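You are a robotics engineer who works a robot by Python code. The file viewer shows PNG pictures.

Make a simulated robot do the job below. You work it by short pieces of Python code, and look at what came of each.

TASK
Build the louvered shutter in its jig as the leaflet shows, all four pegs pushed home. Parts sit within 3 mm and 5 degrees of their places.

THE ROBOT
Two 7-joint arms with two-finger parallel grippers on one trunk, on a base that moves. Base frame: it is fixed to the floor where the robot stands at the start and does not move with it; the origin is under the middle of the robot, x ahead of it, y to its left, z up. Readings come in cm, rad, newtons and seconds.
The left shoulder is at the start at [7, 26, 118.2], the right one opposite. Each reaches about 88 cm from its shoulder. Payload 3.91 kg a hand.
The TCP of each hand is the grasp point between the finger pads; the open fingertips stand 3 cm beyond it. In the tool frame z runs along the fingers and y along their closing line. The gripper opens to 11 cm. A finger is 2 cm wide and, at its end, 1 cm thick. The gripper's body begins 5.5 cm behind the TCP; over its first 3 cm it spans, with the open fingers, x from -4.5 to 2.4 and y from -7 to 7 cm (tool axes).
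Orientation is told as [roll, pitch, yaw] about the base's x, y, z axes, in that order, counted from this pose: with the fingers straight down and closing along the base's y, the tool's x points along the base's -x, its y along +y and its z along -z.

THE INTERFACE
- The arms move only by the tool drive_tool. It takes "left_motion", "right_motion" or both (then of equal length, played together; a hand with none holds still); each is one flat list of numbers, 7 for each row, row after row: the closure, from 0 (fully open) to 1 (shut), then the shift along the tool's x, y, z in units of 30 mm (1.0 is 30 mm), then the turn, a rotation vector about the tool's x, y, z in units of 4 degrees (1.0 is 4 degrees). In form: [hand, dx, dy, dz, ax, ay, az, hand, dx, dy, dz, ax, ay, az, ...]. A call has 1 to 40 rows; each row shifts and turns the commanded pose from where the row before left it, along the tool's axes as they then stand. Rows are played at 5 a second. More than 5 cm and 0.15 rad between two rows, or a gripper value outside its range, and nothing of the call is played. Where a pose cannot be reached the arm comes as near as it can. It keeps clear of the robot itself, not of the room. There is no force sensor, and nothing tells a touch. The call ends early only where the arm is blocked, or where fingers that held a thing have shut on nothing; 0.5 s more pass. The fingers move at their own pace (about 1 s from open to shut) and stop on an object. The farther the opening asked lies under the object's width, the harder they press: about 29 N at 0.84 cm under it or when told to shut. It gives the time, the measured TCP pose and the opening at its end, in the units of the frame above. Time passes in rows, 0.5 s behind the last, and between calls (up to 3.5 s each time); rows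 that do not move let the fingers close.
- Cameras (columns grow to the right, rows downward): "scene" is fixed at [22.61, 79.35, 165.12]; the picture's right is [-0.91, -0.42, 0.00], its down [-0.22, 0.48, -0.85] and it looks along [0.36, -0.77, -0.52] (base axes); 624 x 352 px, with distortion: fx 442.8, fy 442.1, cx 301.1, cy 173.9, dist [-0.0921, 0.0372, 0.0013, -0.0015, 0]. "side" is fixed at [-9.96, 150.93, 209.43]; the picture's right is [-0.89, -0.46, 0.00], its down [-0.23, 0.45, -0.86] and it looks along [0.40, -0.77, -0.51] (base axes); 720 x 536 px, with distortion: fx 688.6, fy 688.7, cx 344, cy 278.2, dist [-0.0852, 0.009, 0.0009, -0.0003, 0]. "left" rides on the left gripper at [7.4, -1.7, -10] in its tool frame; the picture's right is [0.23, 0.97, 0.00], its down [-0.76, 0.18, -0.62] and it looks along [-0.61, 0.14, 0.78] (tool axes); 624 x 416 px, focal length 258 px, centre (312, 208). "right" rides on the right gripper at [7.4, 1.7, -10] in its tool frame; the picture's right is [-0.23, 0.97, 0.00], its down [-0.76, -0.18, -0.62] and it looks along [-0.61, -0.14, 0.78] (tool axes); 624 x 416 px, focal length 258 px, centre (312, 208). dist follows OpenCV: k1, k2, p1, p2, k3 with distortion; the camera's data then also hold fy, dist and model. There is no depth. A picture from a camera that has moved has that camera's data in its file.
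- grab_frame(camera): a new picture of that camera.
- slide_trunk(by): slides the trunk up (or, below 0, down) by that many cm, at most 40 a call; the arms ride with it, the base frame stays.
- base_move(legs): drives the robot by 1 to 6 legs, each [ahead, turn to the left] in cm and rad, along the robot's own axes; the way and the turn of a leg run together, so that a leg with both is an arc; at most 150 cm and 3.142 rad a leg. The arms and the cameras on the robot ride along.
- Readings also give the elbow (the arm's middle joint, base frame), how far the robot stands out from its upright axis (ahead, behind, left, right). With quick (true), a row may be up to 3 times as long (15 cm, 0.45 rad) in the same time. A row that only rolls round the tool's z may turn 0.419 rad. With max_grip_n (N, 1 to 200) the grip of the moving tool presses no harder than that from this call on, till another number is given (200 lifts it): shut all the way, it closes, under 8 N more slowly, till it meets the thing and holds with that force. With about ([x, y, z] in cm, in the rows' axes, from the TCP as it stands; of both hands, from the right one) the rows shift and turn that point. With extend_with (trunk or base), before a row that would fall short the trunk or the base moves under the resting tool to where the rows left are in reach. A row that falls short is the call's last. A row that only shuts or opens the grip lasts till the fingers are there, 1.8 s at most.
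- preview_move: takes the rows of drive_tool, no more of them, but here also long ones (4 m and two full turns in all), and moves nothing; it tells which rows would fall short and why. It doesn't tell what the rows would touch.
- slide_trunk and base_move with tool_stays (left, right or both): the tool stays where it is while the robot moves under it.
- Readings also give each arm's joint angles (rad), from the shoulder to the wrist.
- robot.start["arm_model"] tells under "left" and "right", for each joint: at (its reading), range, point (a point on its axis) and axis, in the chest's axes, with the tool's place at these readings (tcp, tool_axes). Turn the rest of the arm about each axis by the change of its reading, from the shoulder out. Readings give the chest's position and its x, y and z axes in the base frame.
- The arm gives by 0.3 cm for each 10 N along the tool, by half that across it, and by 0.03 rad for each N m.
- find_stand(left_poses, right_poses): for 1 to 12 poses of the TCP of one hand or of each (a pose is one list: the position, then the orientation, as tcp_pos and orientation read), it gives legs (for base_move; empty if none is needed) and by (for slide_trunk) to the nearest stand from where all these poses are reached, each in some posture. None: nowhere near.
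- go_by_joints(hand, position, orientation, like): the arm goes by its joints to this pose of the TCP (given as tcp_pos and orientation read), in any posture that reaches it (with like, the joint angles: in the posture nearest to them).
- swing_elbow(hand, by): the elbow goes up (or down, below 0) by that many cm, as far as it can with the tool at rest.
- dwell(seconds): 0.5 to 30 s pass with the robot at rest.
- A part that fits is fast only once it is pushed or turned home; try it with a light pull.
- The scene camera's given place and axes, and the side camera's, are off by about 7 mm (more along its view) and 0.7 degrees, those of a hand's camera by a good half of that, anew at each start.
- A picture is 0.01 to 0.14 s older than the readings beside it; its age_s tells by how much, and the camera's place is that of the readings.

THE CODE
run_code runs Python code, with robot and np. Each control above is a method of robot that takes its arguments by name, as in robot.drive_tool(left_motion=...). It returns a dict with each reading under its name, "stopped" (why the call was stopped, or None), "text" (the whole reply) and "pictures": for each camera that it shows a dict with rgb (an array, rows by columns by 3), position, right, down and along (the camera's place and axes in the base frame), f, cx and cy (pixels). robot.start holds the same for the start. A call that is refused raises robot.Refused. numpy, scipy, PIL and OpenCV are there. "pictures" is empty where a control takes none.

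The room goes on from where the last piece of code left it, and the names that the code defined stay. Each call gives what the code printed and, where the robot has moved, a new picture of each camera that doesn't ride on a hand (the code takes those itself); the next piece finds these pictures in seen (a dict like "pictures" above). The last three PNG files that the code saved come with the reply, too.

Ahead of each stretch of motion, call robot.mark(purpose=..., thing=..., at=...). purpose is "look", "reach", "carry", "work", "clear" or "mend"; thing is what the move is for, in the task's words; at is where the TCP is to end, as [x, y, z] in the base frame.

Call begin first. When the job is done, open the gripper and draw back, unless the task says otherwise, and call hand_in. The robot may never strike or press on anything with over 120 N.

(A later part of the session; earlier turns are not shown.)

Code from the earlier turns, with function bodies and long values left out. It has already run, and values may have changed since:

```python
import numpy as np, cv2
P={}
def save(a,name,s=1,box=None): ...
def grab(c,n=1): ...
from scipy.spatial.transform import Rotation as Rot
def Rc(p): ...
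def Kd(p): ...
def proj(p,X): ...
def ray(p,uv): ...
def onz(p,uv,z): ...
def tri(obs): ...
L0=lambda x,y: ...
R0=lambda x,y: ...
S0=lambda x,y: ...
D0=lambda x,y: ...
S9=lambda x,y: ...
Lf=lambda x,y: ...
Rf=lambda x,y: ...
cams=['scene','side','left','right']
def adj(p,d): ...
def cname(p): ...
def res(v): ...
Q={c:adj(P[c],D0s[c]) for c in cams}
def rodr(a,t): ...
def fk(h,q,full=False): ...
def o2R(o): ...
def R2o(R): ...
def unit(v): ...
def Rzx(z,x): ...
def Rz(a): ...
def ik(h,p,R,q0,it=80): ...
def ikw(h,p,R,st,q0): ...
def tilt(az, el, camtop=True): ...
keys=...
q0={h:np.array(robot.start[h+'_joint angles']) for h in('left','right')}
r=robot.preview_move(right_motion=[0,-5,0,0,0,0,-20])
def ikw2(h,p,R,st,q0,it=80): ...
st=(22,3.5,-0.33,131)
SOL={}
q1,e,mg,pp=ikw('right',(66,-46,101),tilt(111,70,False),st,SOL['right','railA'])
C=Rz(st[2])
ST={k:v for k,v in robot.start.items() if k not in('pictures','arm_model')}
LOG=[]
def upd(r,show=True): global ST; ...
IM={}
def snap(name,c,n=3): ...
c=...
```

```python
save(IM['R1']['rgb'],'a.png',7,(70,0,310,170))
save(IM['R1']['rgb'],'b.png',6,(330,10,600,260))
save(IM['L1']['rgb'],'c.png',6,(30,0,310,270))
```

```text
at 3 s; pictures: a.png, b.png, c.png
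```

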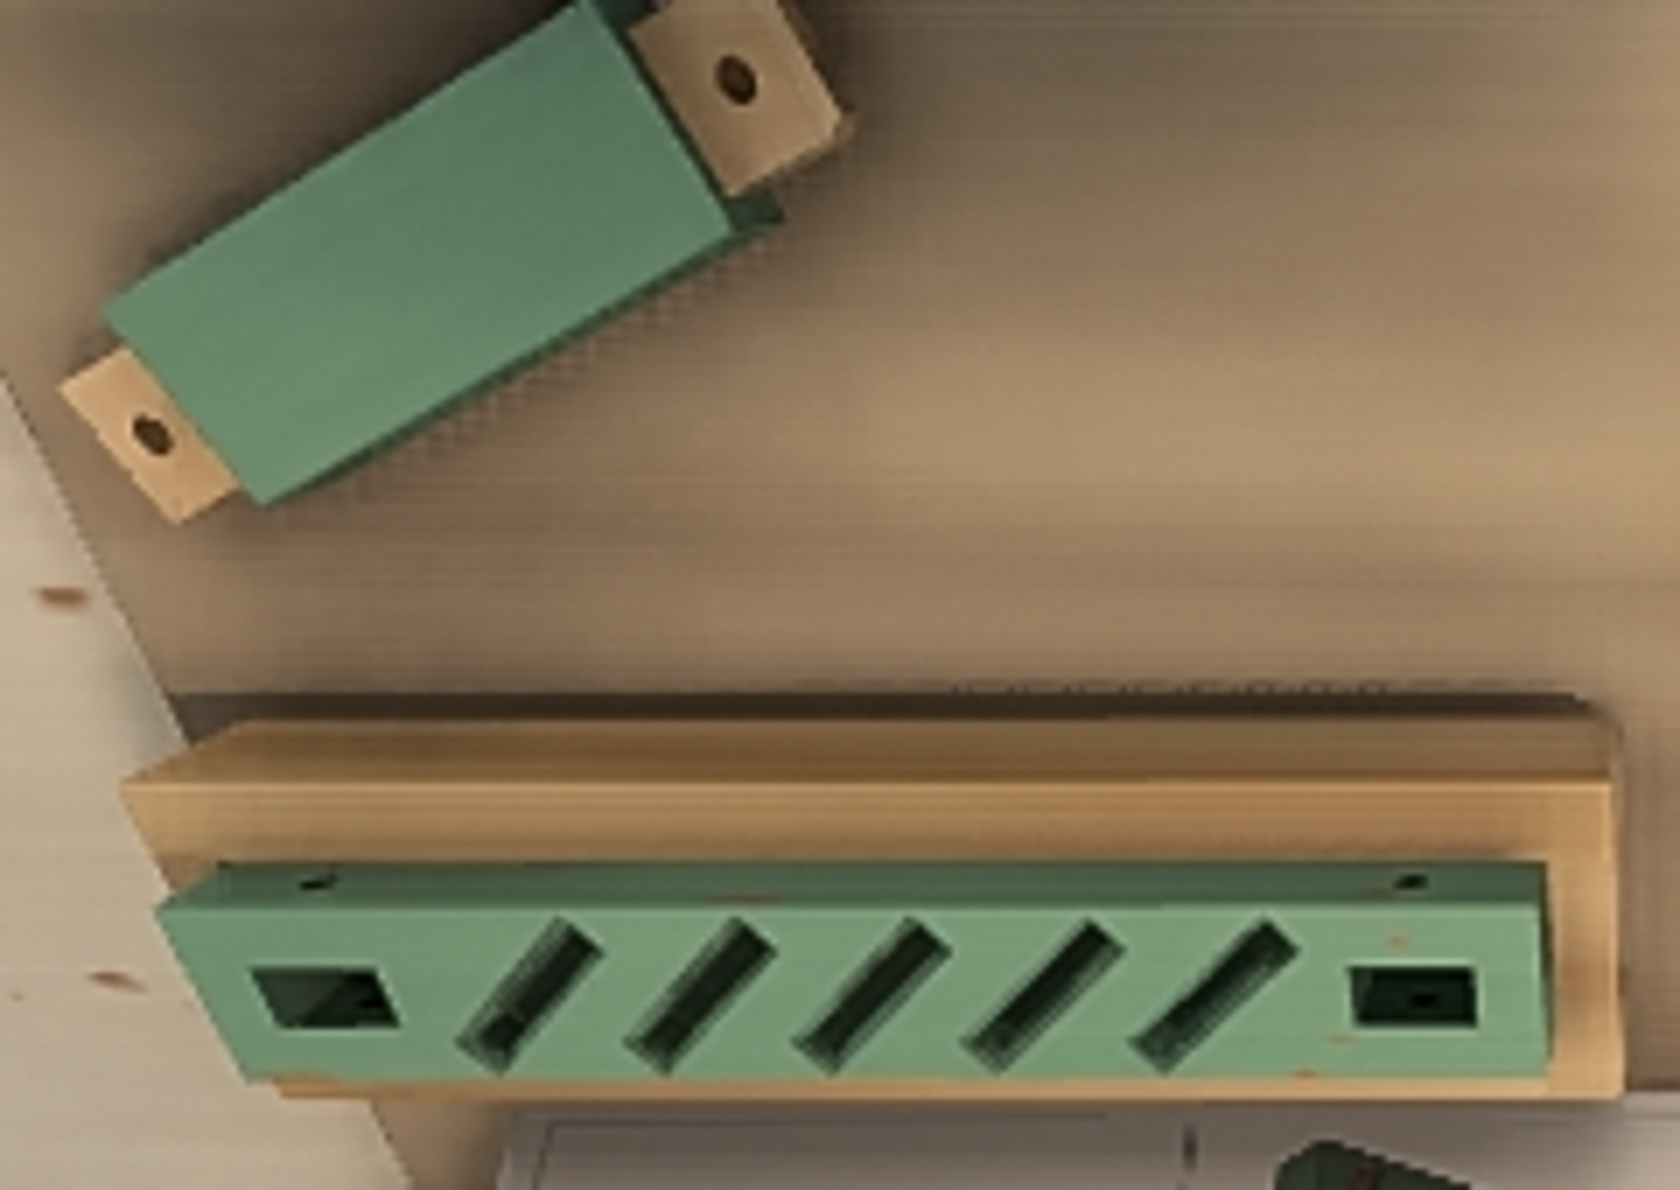

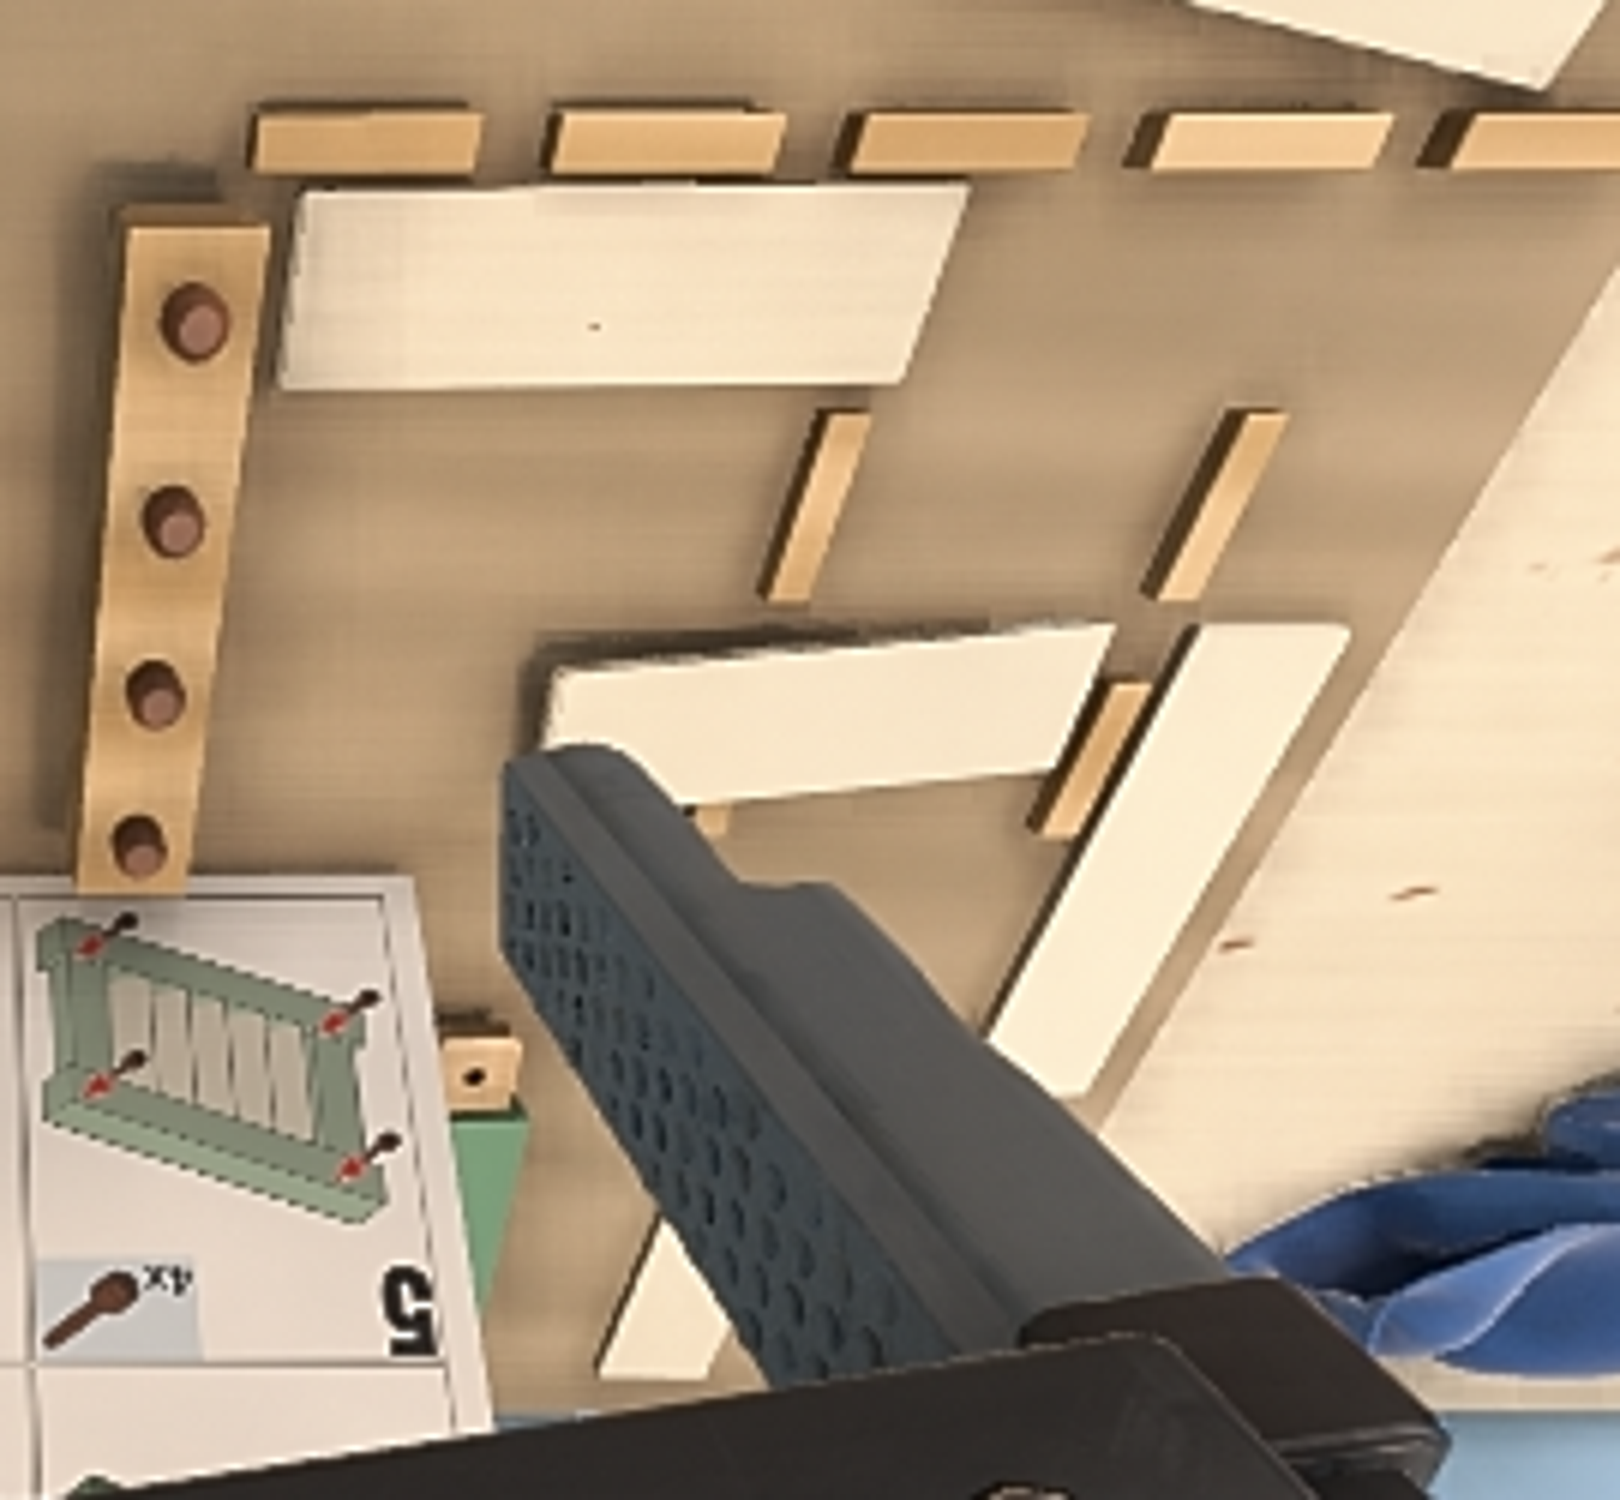

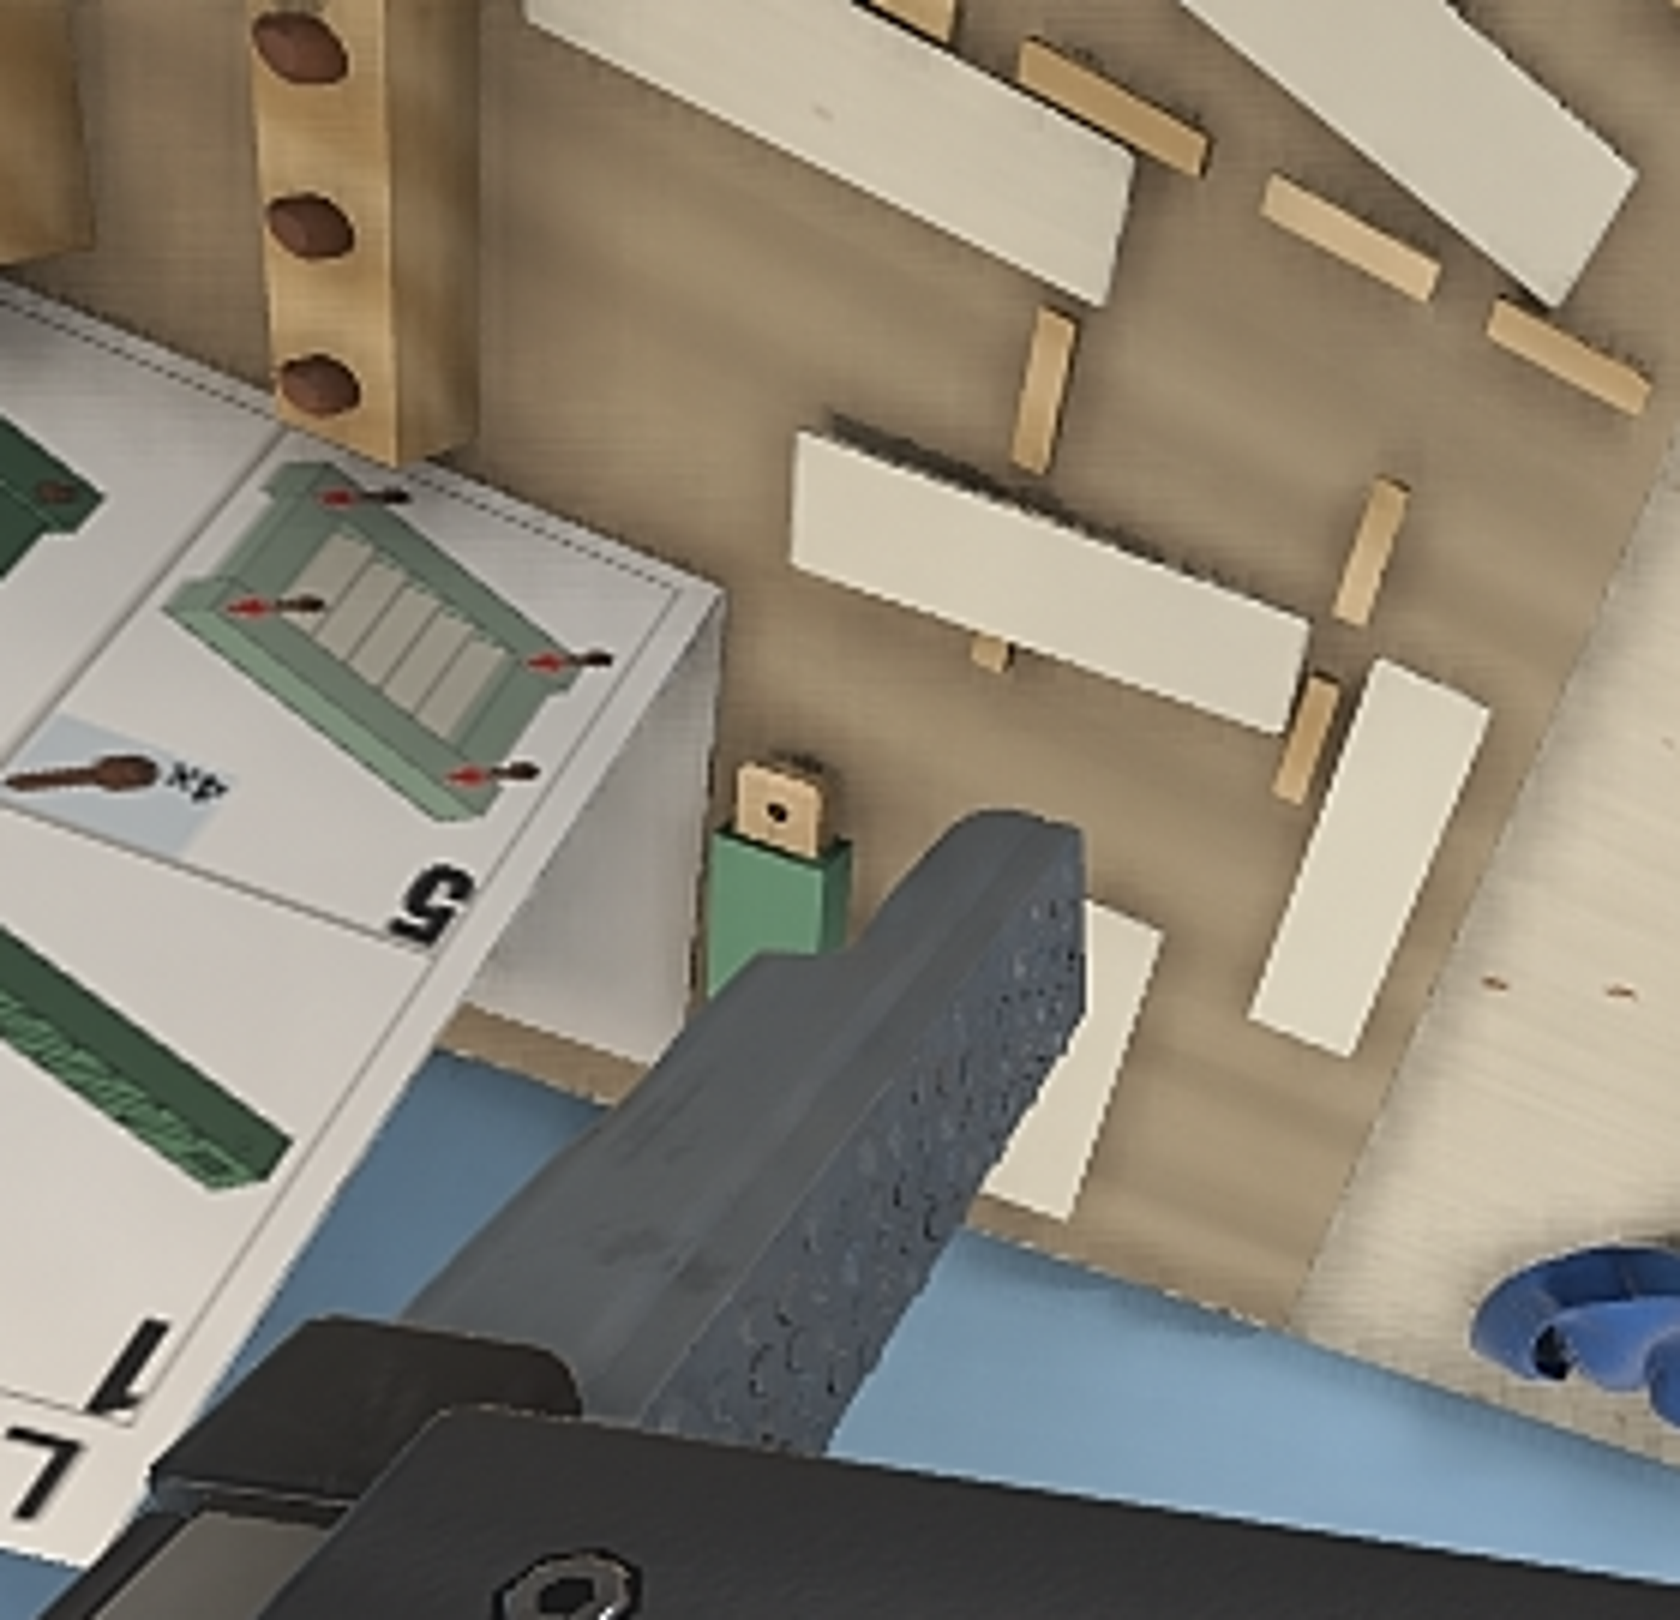

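```python
stF=(20.95,3.55,-0.32,131.2); stN=(20.95,3.55,0.199,131.2)
q1,e,mg,pp=ikw('right',(62,-44,110),tilt(111,75,False),stF,SOL['right','railA']);print(q1,e,mg,pp[3])
def fkw(h,q,st):
    C=Rz(st[2]); c=np.array([st[0],st[1],st[3]]); p,R,pp,aa=fk(h,q,True); return C@p+c,C@R,pp@C.T+c
for t in np.linspace(0,1,9):
    p,R,pp=fkw('right',q0['right']*(1-t)+q1*t,stN)
    print(p.round(0),pp[3].round(0),pp[4].round(0),R[:,2].round(2),(p+R@[7.4,1.7,-10]).round(0))
pT,RT,_=fkw('right',q1,stN); print(pT,R2o(RT))
print(fkw('left',q0['left'],stF))
```

```text
[ 1.94   0.684 -2.096  1.541 -1.253  0.551  0.152] 3.0418362638972226e-15 0.21311810395734487 [ 40.529 -53.332 140.961]
[ 70. -23. 126.] [ 51. -39. 158.] [ 65. -22. 151.] [ 0. -0. -1.] [ 62. -23. 136.]
[ 70. -34. 127.] [ 44. -48. 155.] [ 64. -35. 151.] [ 0.1   0.14 -0.98] [ 61. -35. 136.]
[ 68. -41. 123.] [ 40. -54. 148.] [ 62. -46. 147.] [ 0.15  0.32 -0.93] [ 59. -44. 131.]
[ 68. -41. 116.] [ 39. -57. 139.] [ 62. -51. 139.] [ 0.14  0.51 -0.85] [ 59. -47. 123.]
[ 69. -36. 110.] [ 43. -57. 131.] [ 66. -50. 131.] [ 0.06  0.65 -0.76] [ 62. -45. 114.]
[ 72. -29. 106.] [ 50. -54. 127.] [ 71. -44. 126.] [-0.08  0.7  -0.71] [ 68. -40. 109.]
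[ 74. -22. 105.] [ 58. -49. 128.] [ 77. -36. 126.] [-0.22  0.63 -0.74] [ 74. -34. 108.]
[ 76. -17. 106.] [ 64. -43. 133.] [ 80. -27. 130.] [-0.28  0.45 -0.85] [ 81. -28. 110.]
[ 80. -17. 110.] [ 66. -36. 141.] [ 82. -20. 136.] [-0.2   0.16 -0.97] [ 87. -25. 118.]
[ 80.18  -17.377 110.   ] [-0.    -0.262  2.456]
(array([ 64.773,  -9.28 , 135.302]), array([[-0.949,  0.315, -0.   ],
       [ 0.315,  0.949, -0.001],
       [ 0.   , -0.001, -1.   ]]), array([[ 33.49 ,  19.2  , 131.21 ],
       [ 35.767,  26.072, 131.2  ],
       [ 40.894,  23.888, 141.094],
       [ 53.435,  15.909, 163.237],
       [ 58.797,  -6.326, 158.238],
       [ 64.788,  -9.261, 154.302],
       [ 64.786,  -9.268, 148.802]]))
at 3 s; pictures: none, as the robot has not moved
```

```python
robot.mark(purpose='reach',thing='rail',at=[62,-44,110])
upd(robot.slide_trunk(by=13),False)
snap('L2','left');snap('R2','right')
r=upd(robot.go_by_joints(hand='right',position=pT.tolist(),orientation=R2o(RT).tolist(),like=q1.tolist()))
snap('R3','right')
save(IM['R2']['rgb'],'a.png',2.5);save(IM['R3']['rgb'],'b.png',2.5)
```

```text
time: 9.8
left_tcp_pos: [65.5, 14.21, 135.09]
left_orientation: [0.001, 0.0, 0.2]
left_gripper_width: 11.0
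left_joint angles: [2.628, -0.042, -2.162, 1.602, -0.864, 1.037, -3.009]
left_elbow: [43.25, 30.58, 163.32]
right_tcp_pos: [80.28, -17.53, 109.95]
right_orientation: [0.0, -0.265, 2.454]
right_gripper_width: 11.01
right_joint angles: [1.915, 0.698, -2.042, 1.536, -1.295, 0.532, 0.138]
right_elbow: [66.29, -36.68, 140.15]
trunk travel left (down, up): [-82.2, 11.8]
robot x, y, heading: [21.11, 3.96, 0.198]
stands out: [62.9, 28.4, 32.6, 56.4]
chest position: [21.09, 3.7, 131.27]
chest axes: [[0.9804, 0.1971, -0.0002], [-0.1971, 0.9804, 0.0], [0.0002, 0.0001, 1.0]]
at 10 s; pictures: scene, side, a.png, b.png
```

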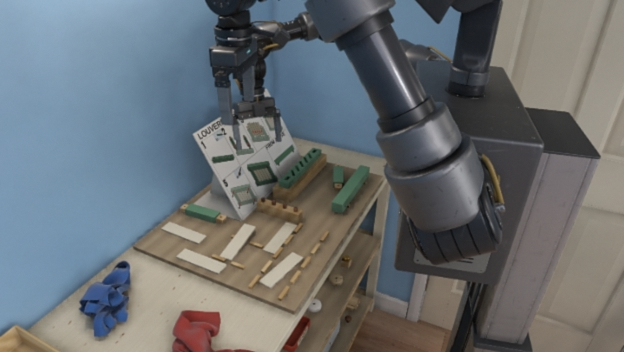

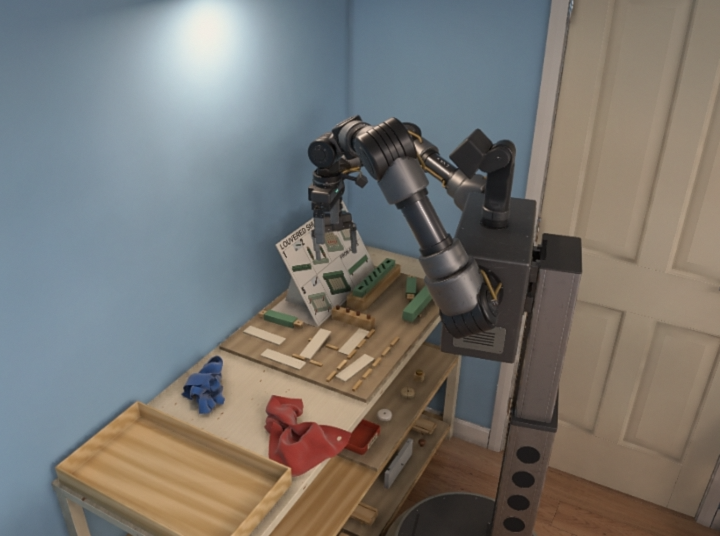

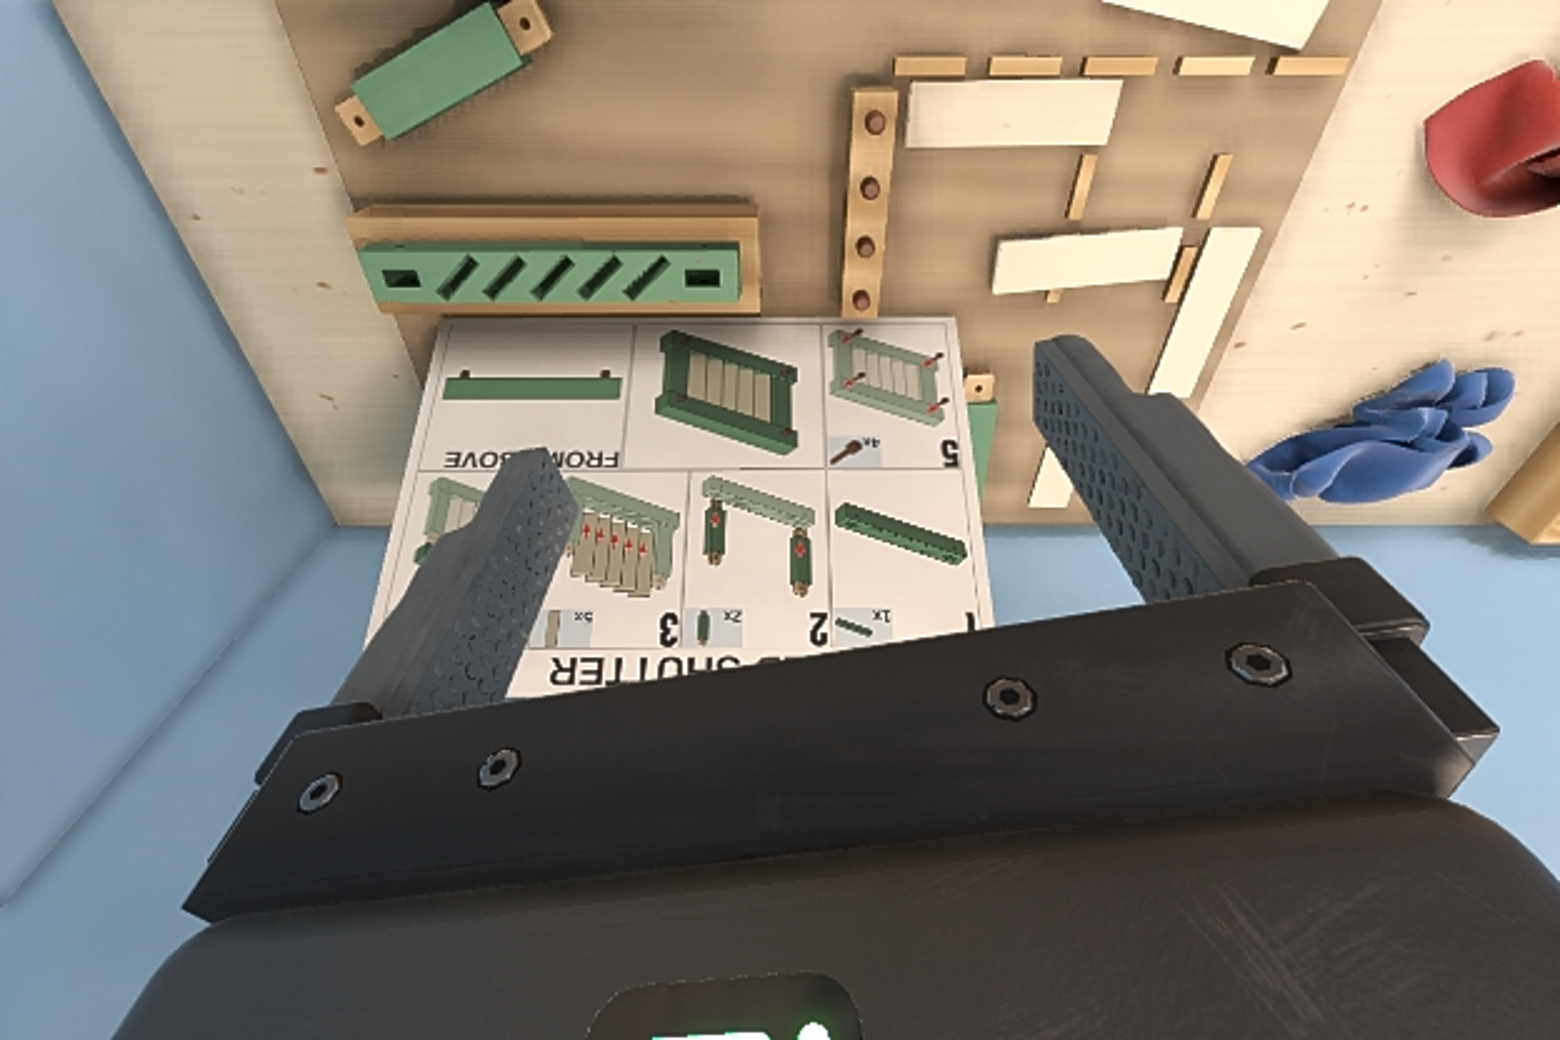

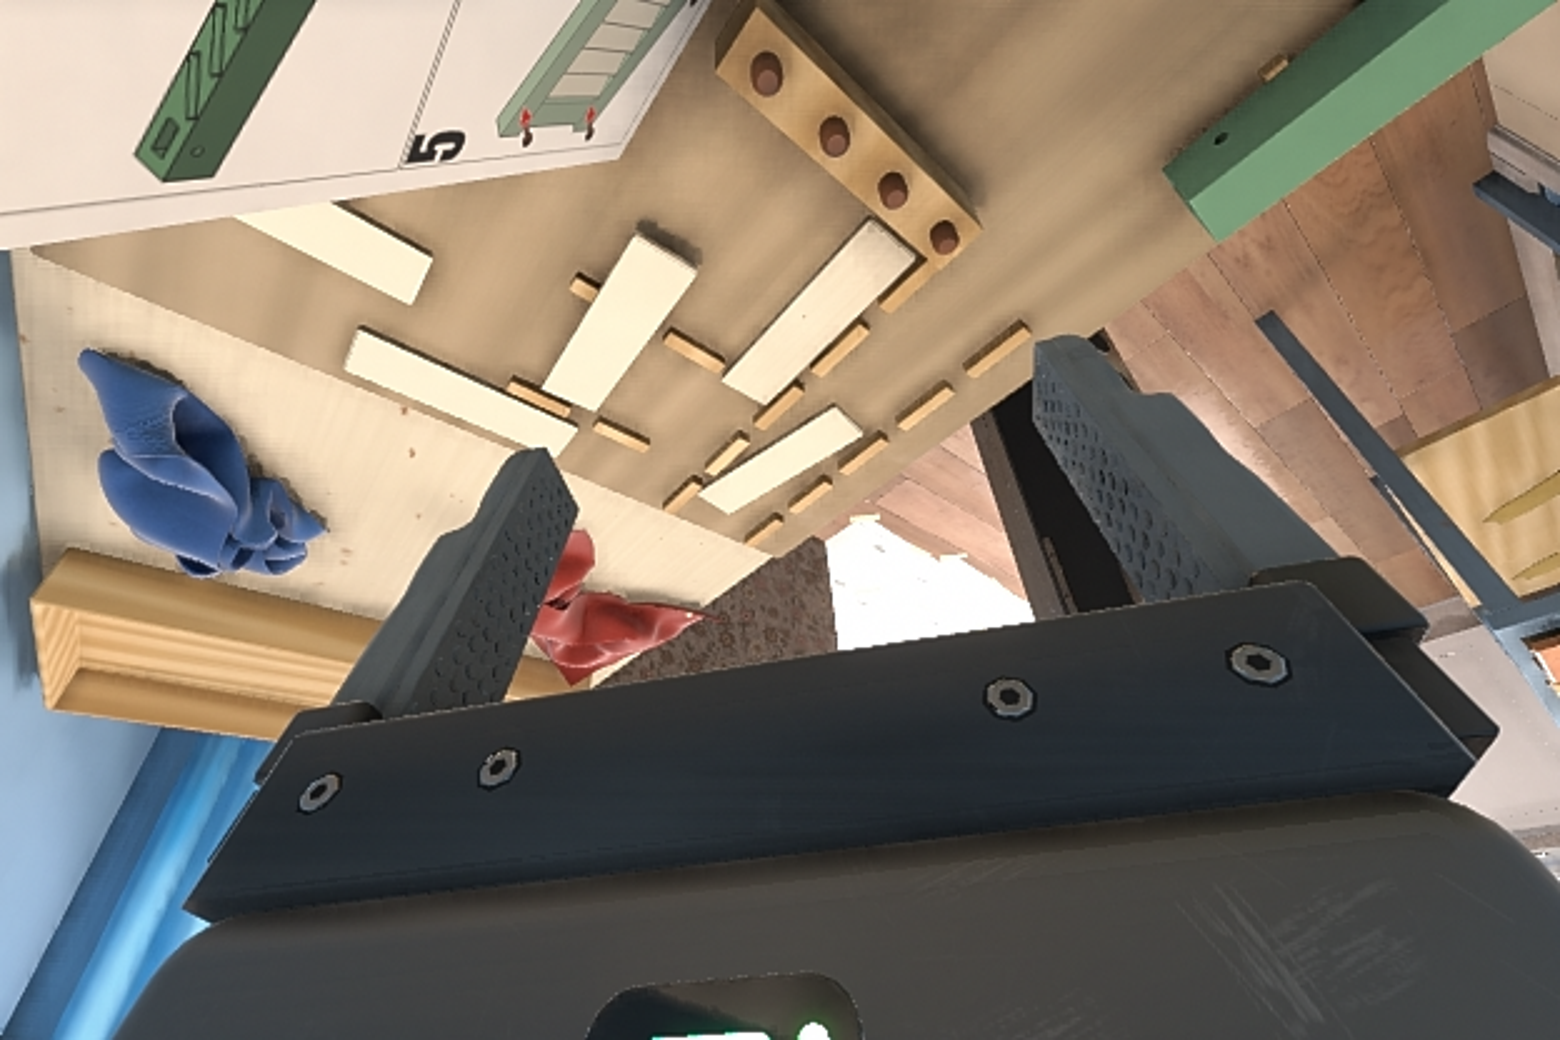

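```python
snap('scene3','scene');snap('side3','side')
r=upd(robot.base_move(legs=[[0,-0.52]]))
snap('R4','right');snap('L4','left')
save(IM['L4']['rgb'],'a.png',2.5);save(IM['R4']['rgb'],'b.png',2.5)
for k,p in IM.items():
    if p['cam'] in('left','right'):
        h=p['cam'];R=o2R(p['st'][h+'_orientation']);print(k,R.T@(p['position']-p['st'][h+'_tcp_pos']),Rot.from_matrix(R.T@Rc(p)).as_rotvec(),p['position'])
```

```text
time: 12.2
left_tcp_pos: [64.63, -9.63, 135.22]
left_orientation: [0.0, 0.0, -0.328]
left_gripper_width: 11.0
left_joint angles: [2.628, -0.04, -2.161, 1.604, -0.864, 1.035, -3.007]
left_elbow: [54.05, 15.41, 163.43]
right_tcp_pos: [61.56, -44.33, 109.92]
right_orientation: [-0.003, -0.267, 1.927]
right_gripper_width: 11.01
right_joint angles: [1.911, 0.698, -2.04, 1.534, -1.295, 0.532, 0.138]
right_elbow: [40.08, -53.65, 140.1]
trunk travel left (down, up): [-82.2, 11.8]
robot x, y, heading: [20.73, 3.44, -0.327]
stands out: [62.9, 28.4, 32.5, 56.5]
chest position: [21.11, 3.38, 131.2]
chest axes: [[0.9467, -0.3222, 0.0], [0.3222, 0.9467, 0.0009], [-0.0003, -0.0009, 1.0]]
L0 [ 7.442 -1.643 -9.849] [-0.567 -0.45   1.287] [ 38.18  -0.03 132.07]
R0 [  7.398   1.928 -10.215] [-0.475 -0.604  1.724] [ 35.45 -34.32 122.92]
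L1 [ 7.392 -1.573 -9.892] [-0.566 -0.452  1.288] [ 58.59  11.07 132.16]
R1 [  7.224   1.878 -10.118] [-0.479 -0.603  1.723] [ 62.61 -23.04 122.88]
L2 [ 7.305 -1.501 -9.914] [-0.567 -0.452  1.29 ] [ 58.82  11.22 145.  ]
R2 [  7.438   1.725 -10.083] [-0.478 -0.604  1.722] [ 62.58 -23.04 135.67]
R3 [  7.16    1.591 -10.077] [-0.477 -0.606  1.72 ] [ 86.65 -24.82 117.8 ]
R4 [  7.234   1.653 -10.049] [-0.479 -0.602  1.723] [ 63.34 -53.94 117.7 ]
L4 [ 7.285 -1.624 -9.84 ] [-0.568 -0.451  1.287] [ 57.21  -8.82 145.06]
at 12 s; pictures: scene, side, a.png, b.png
```

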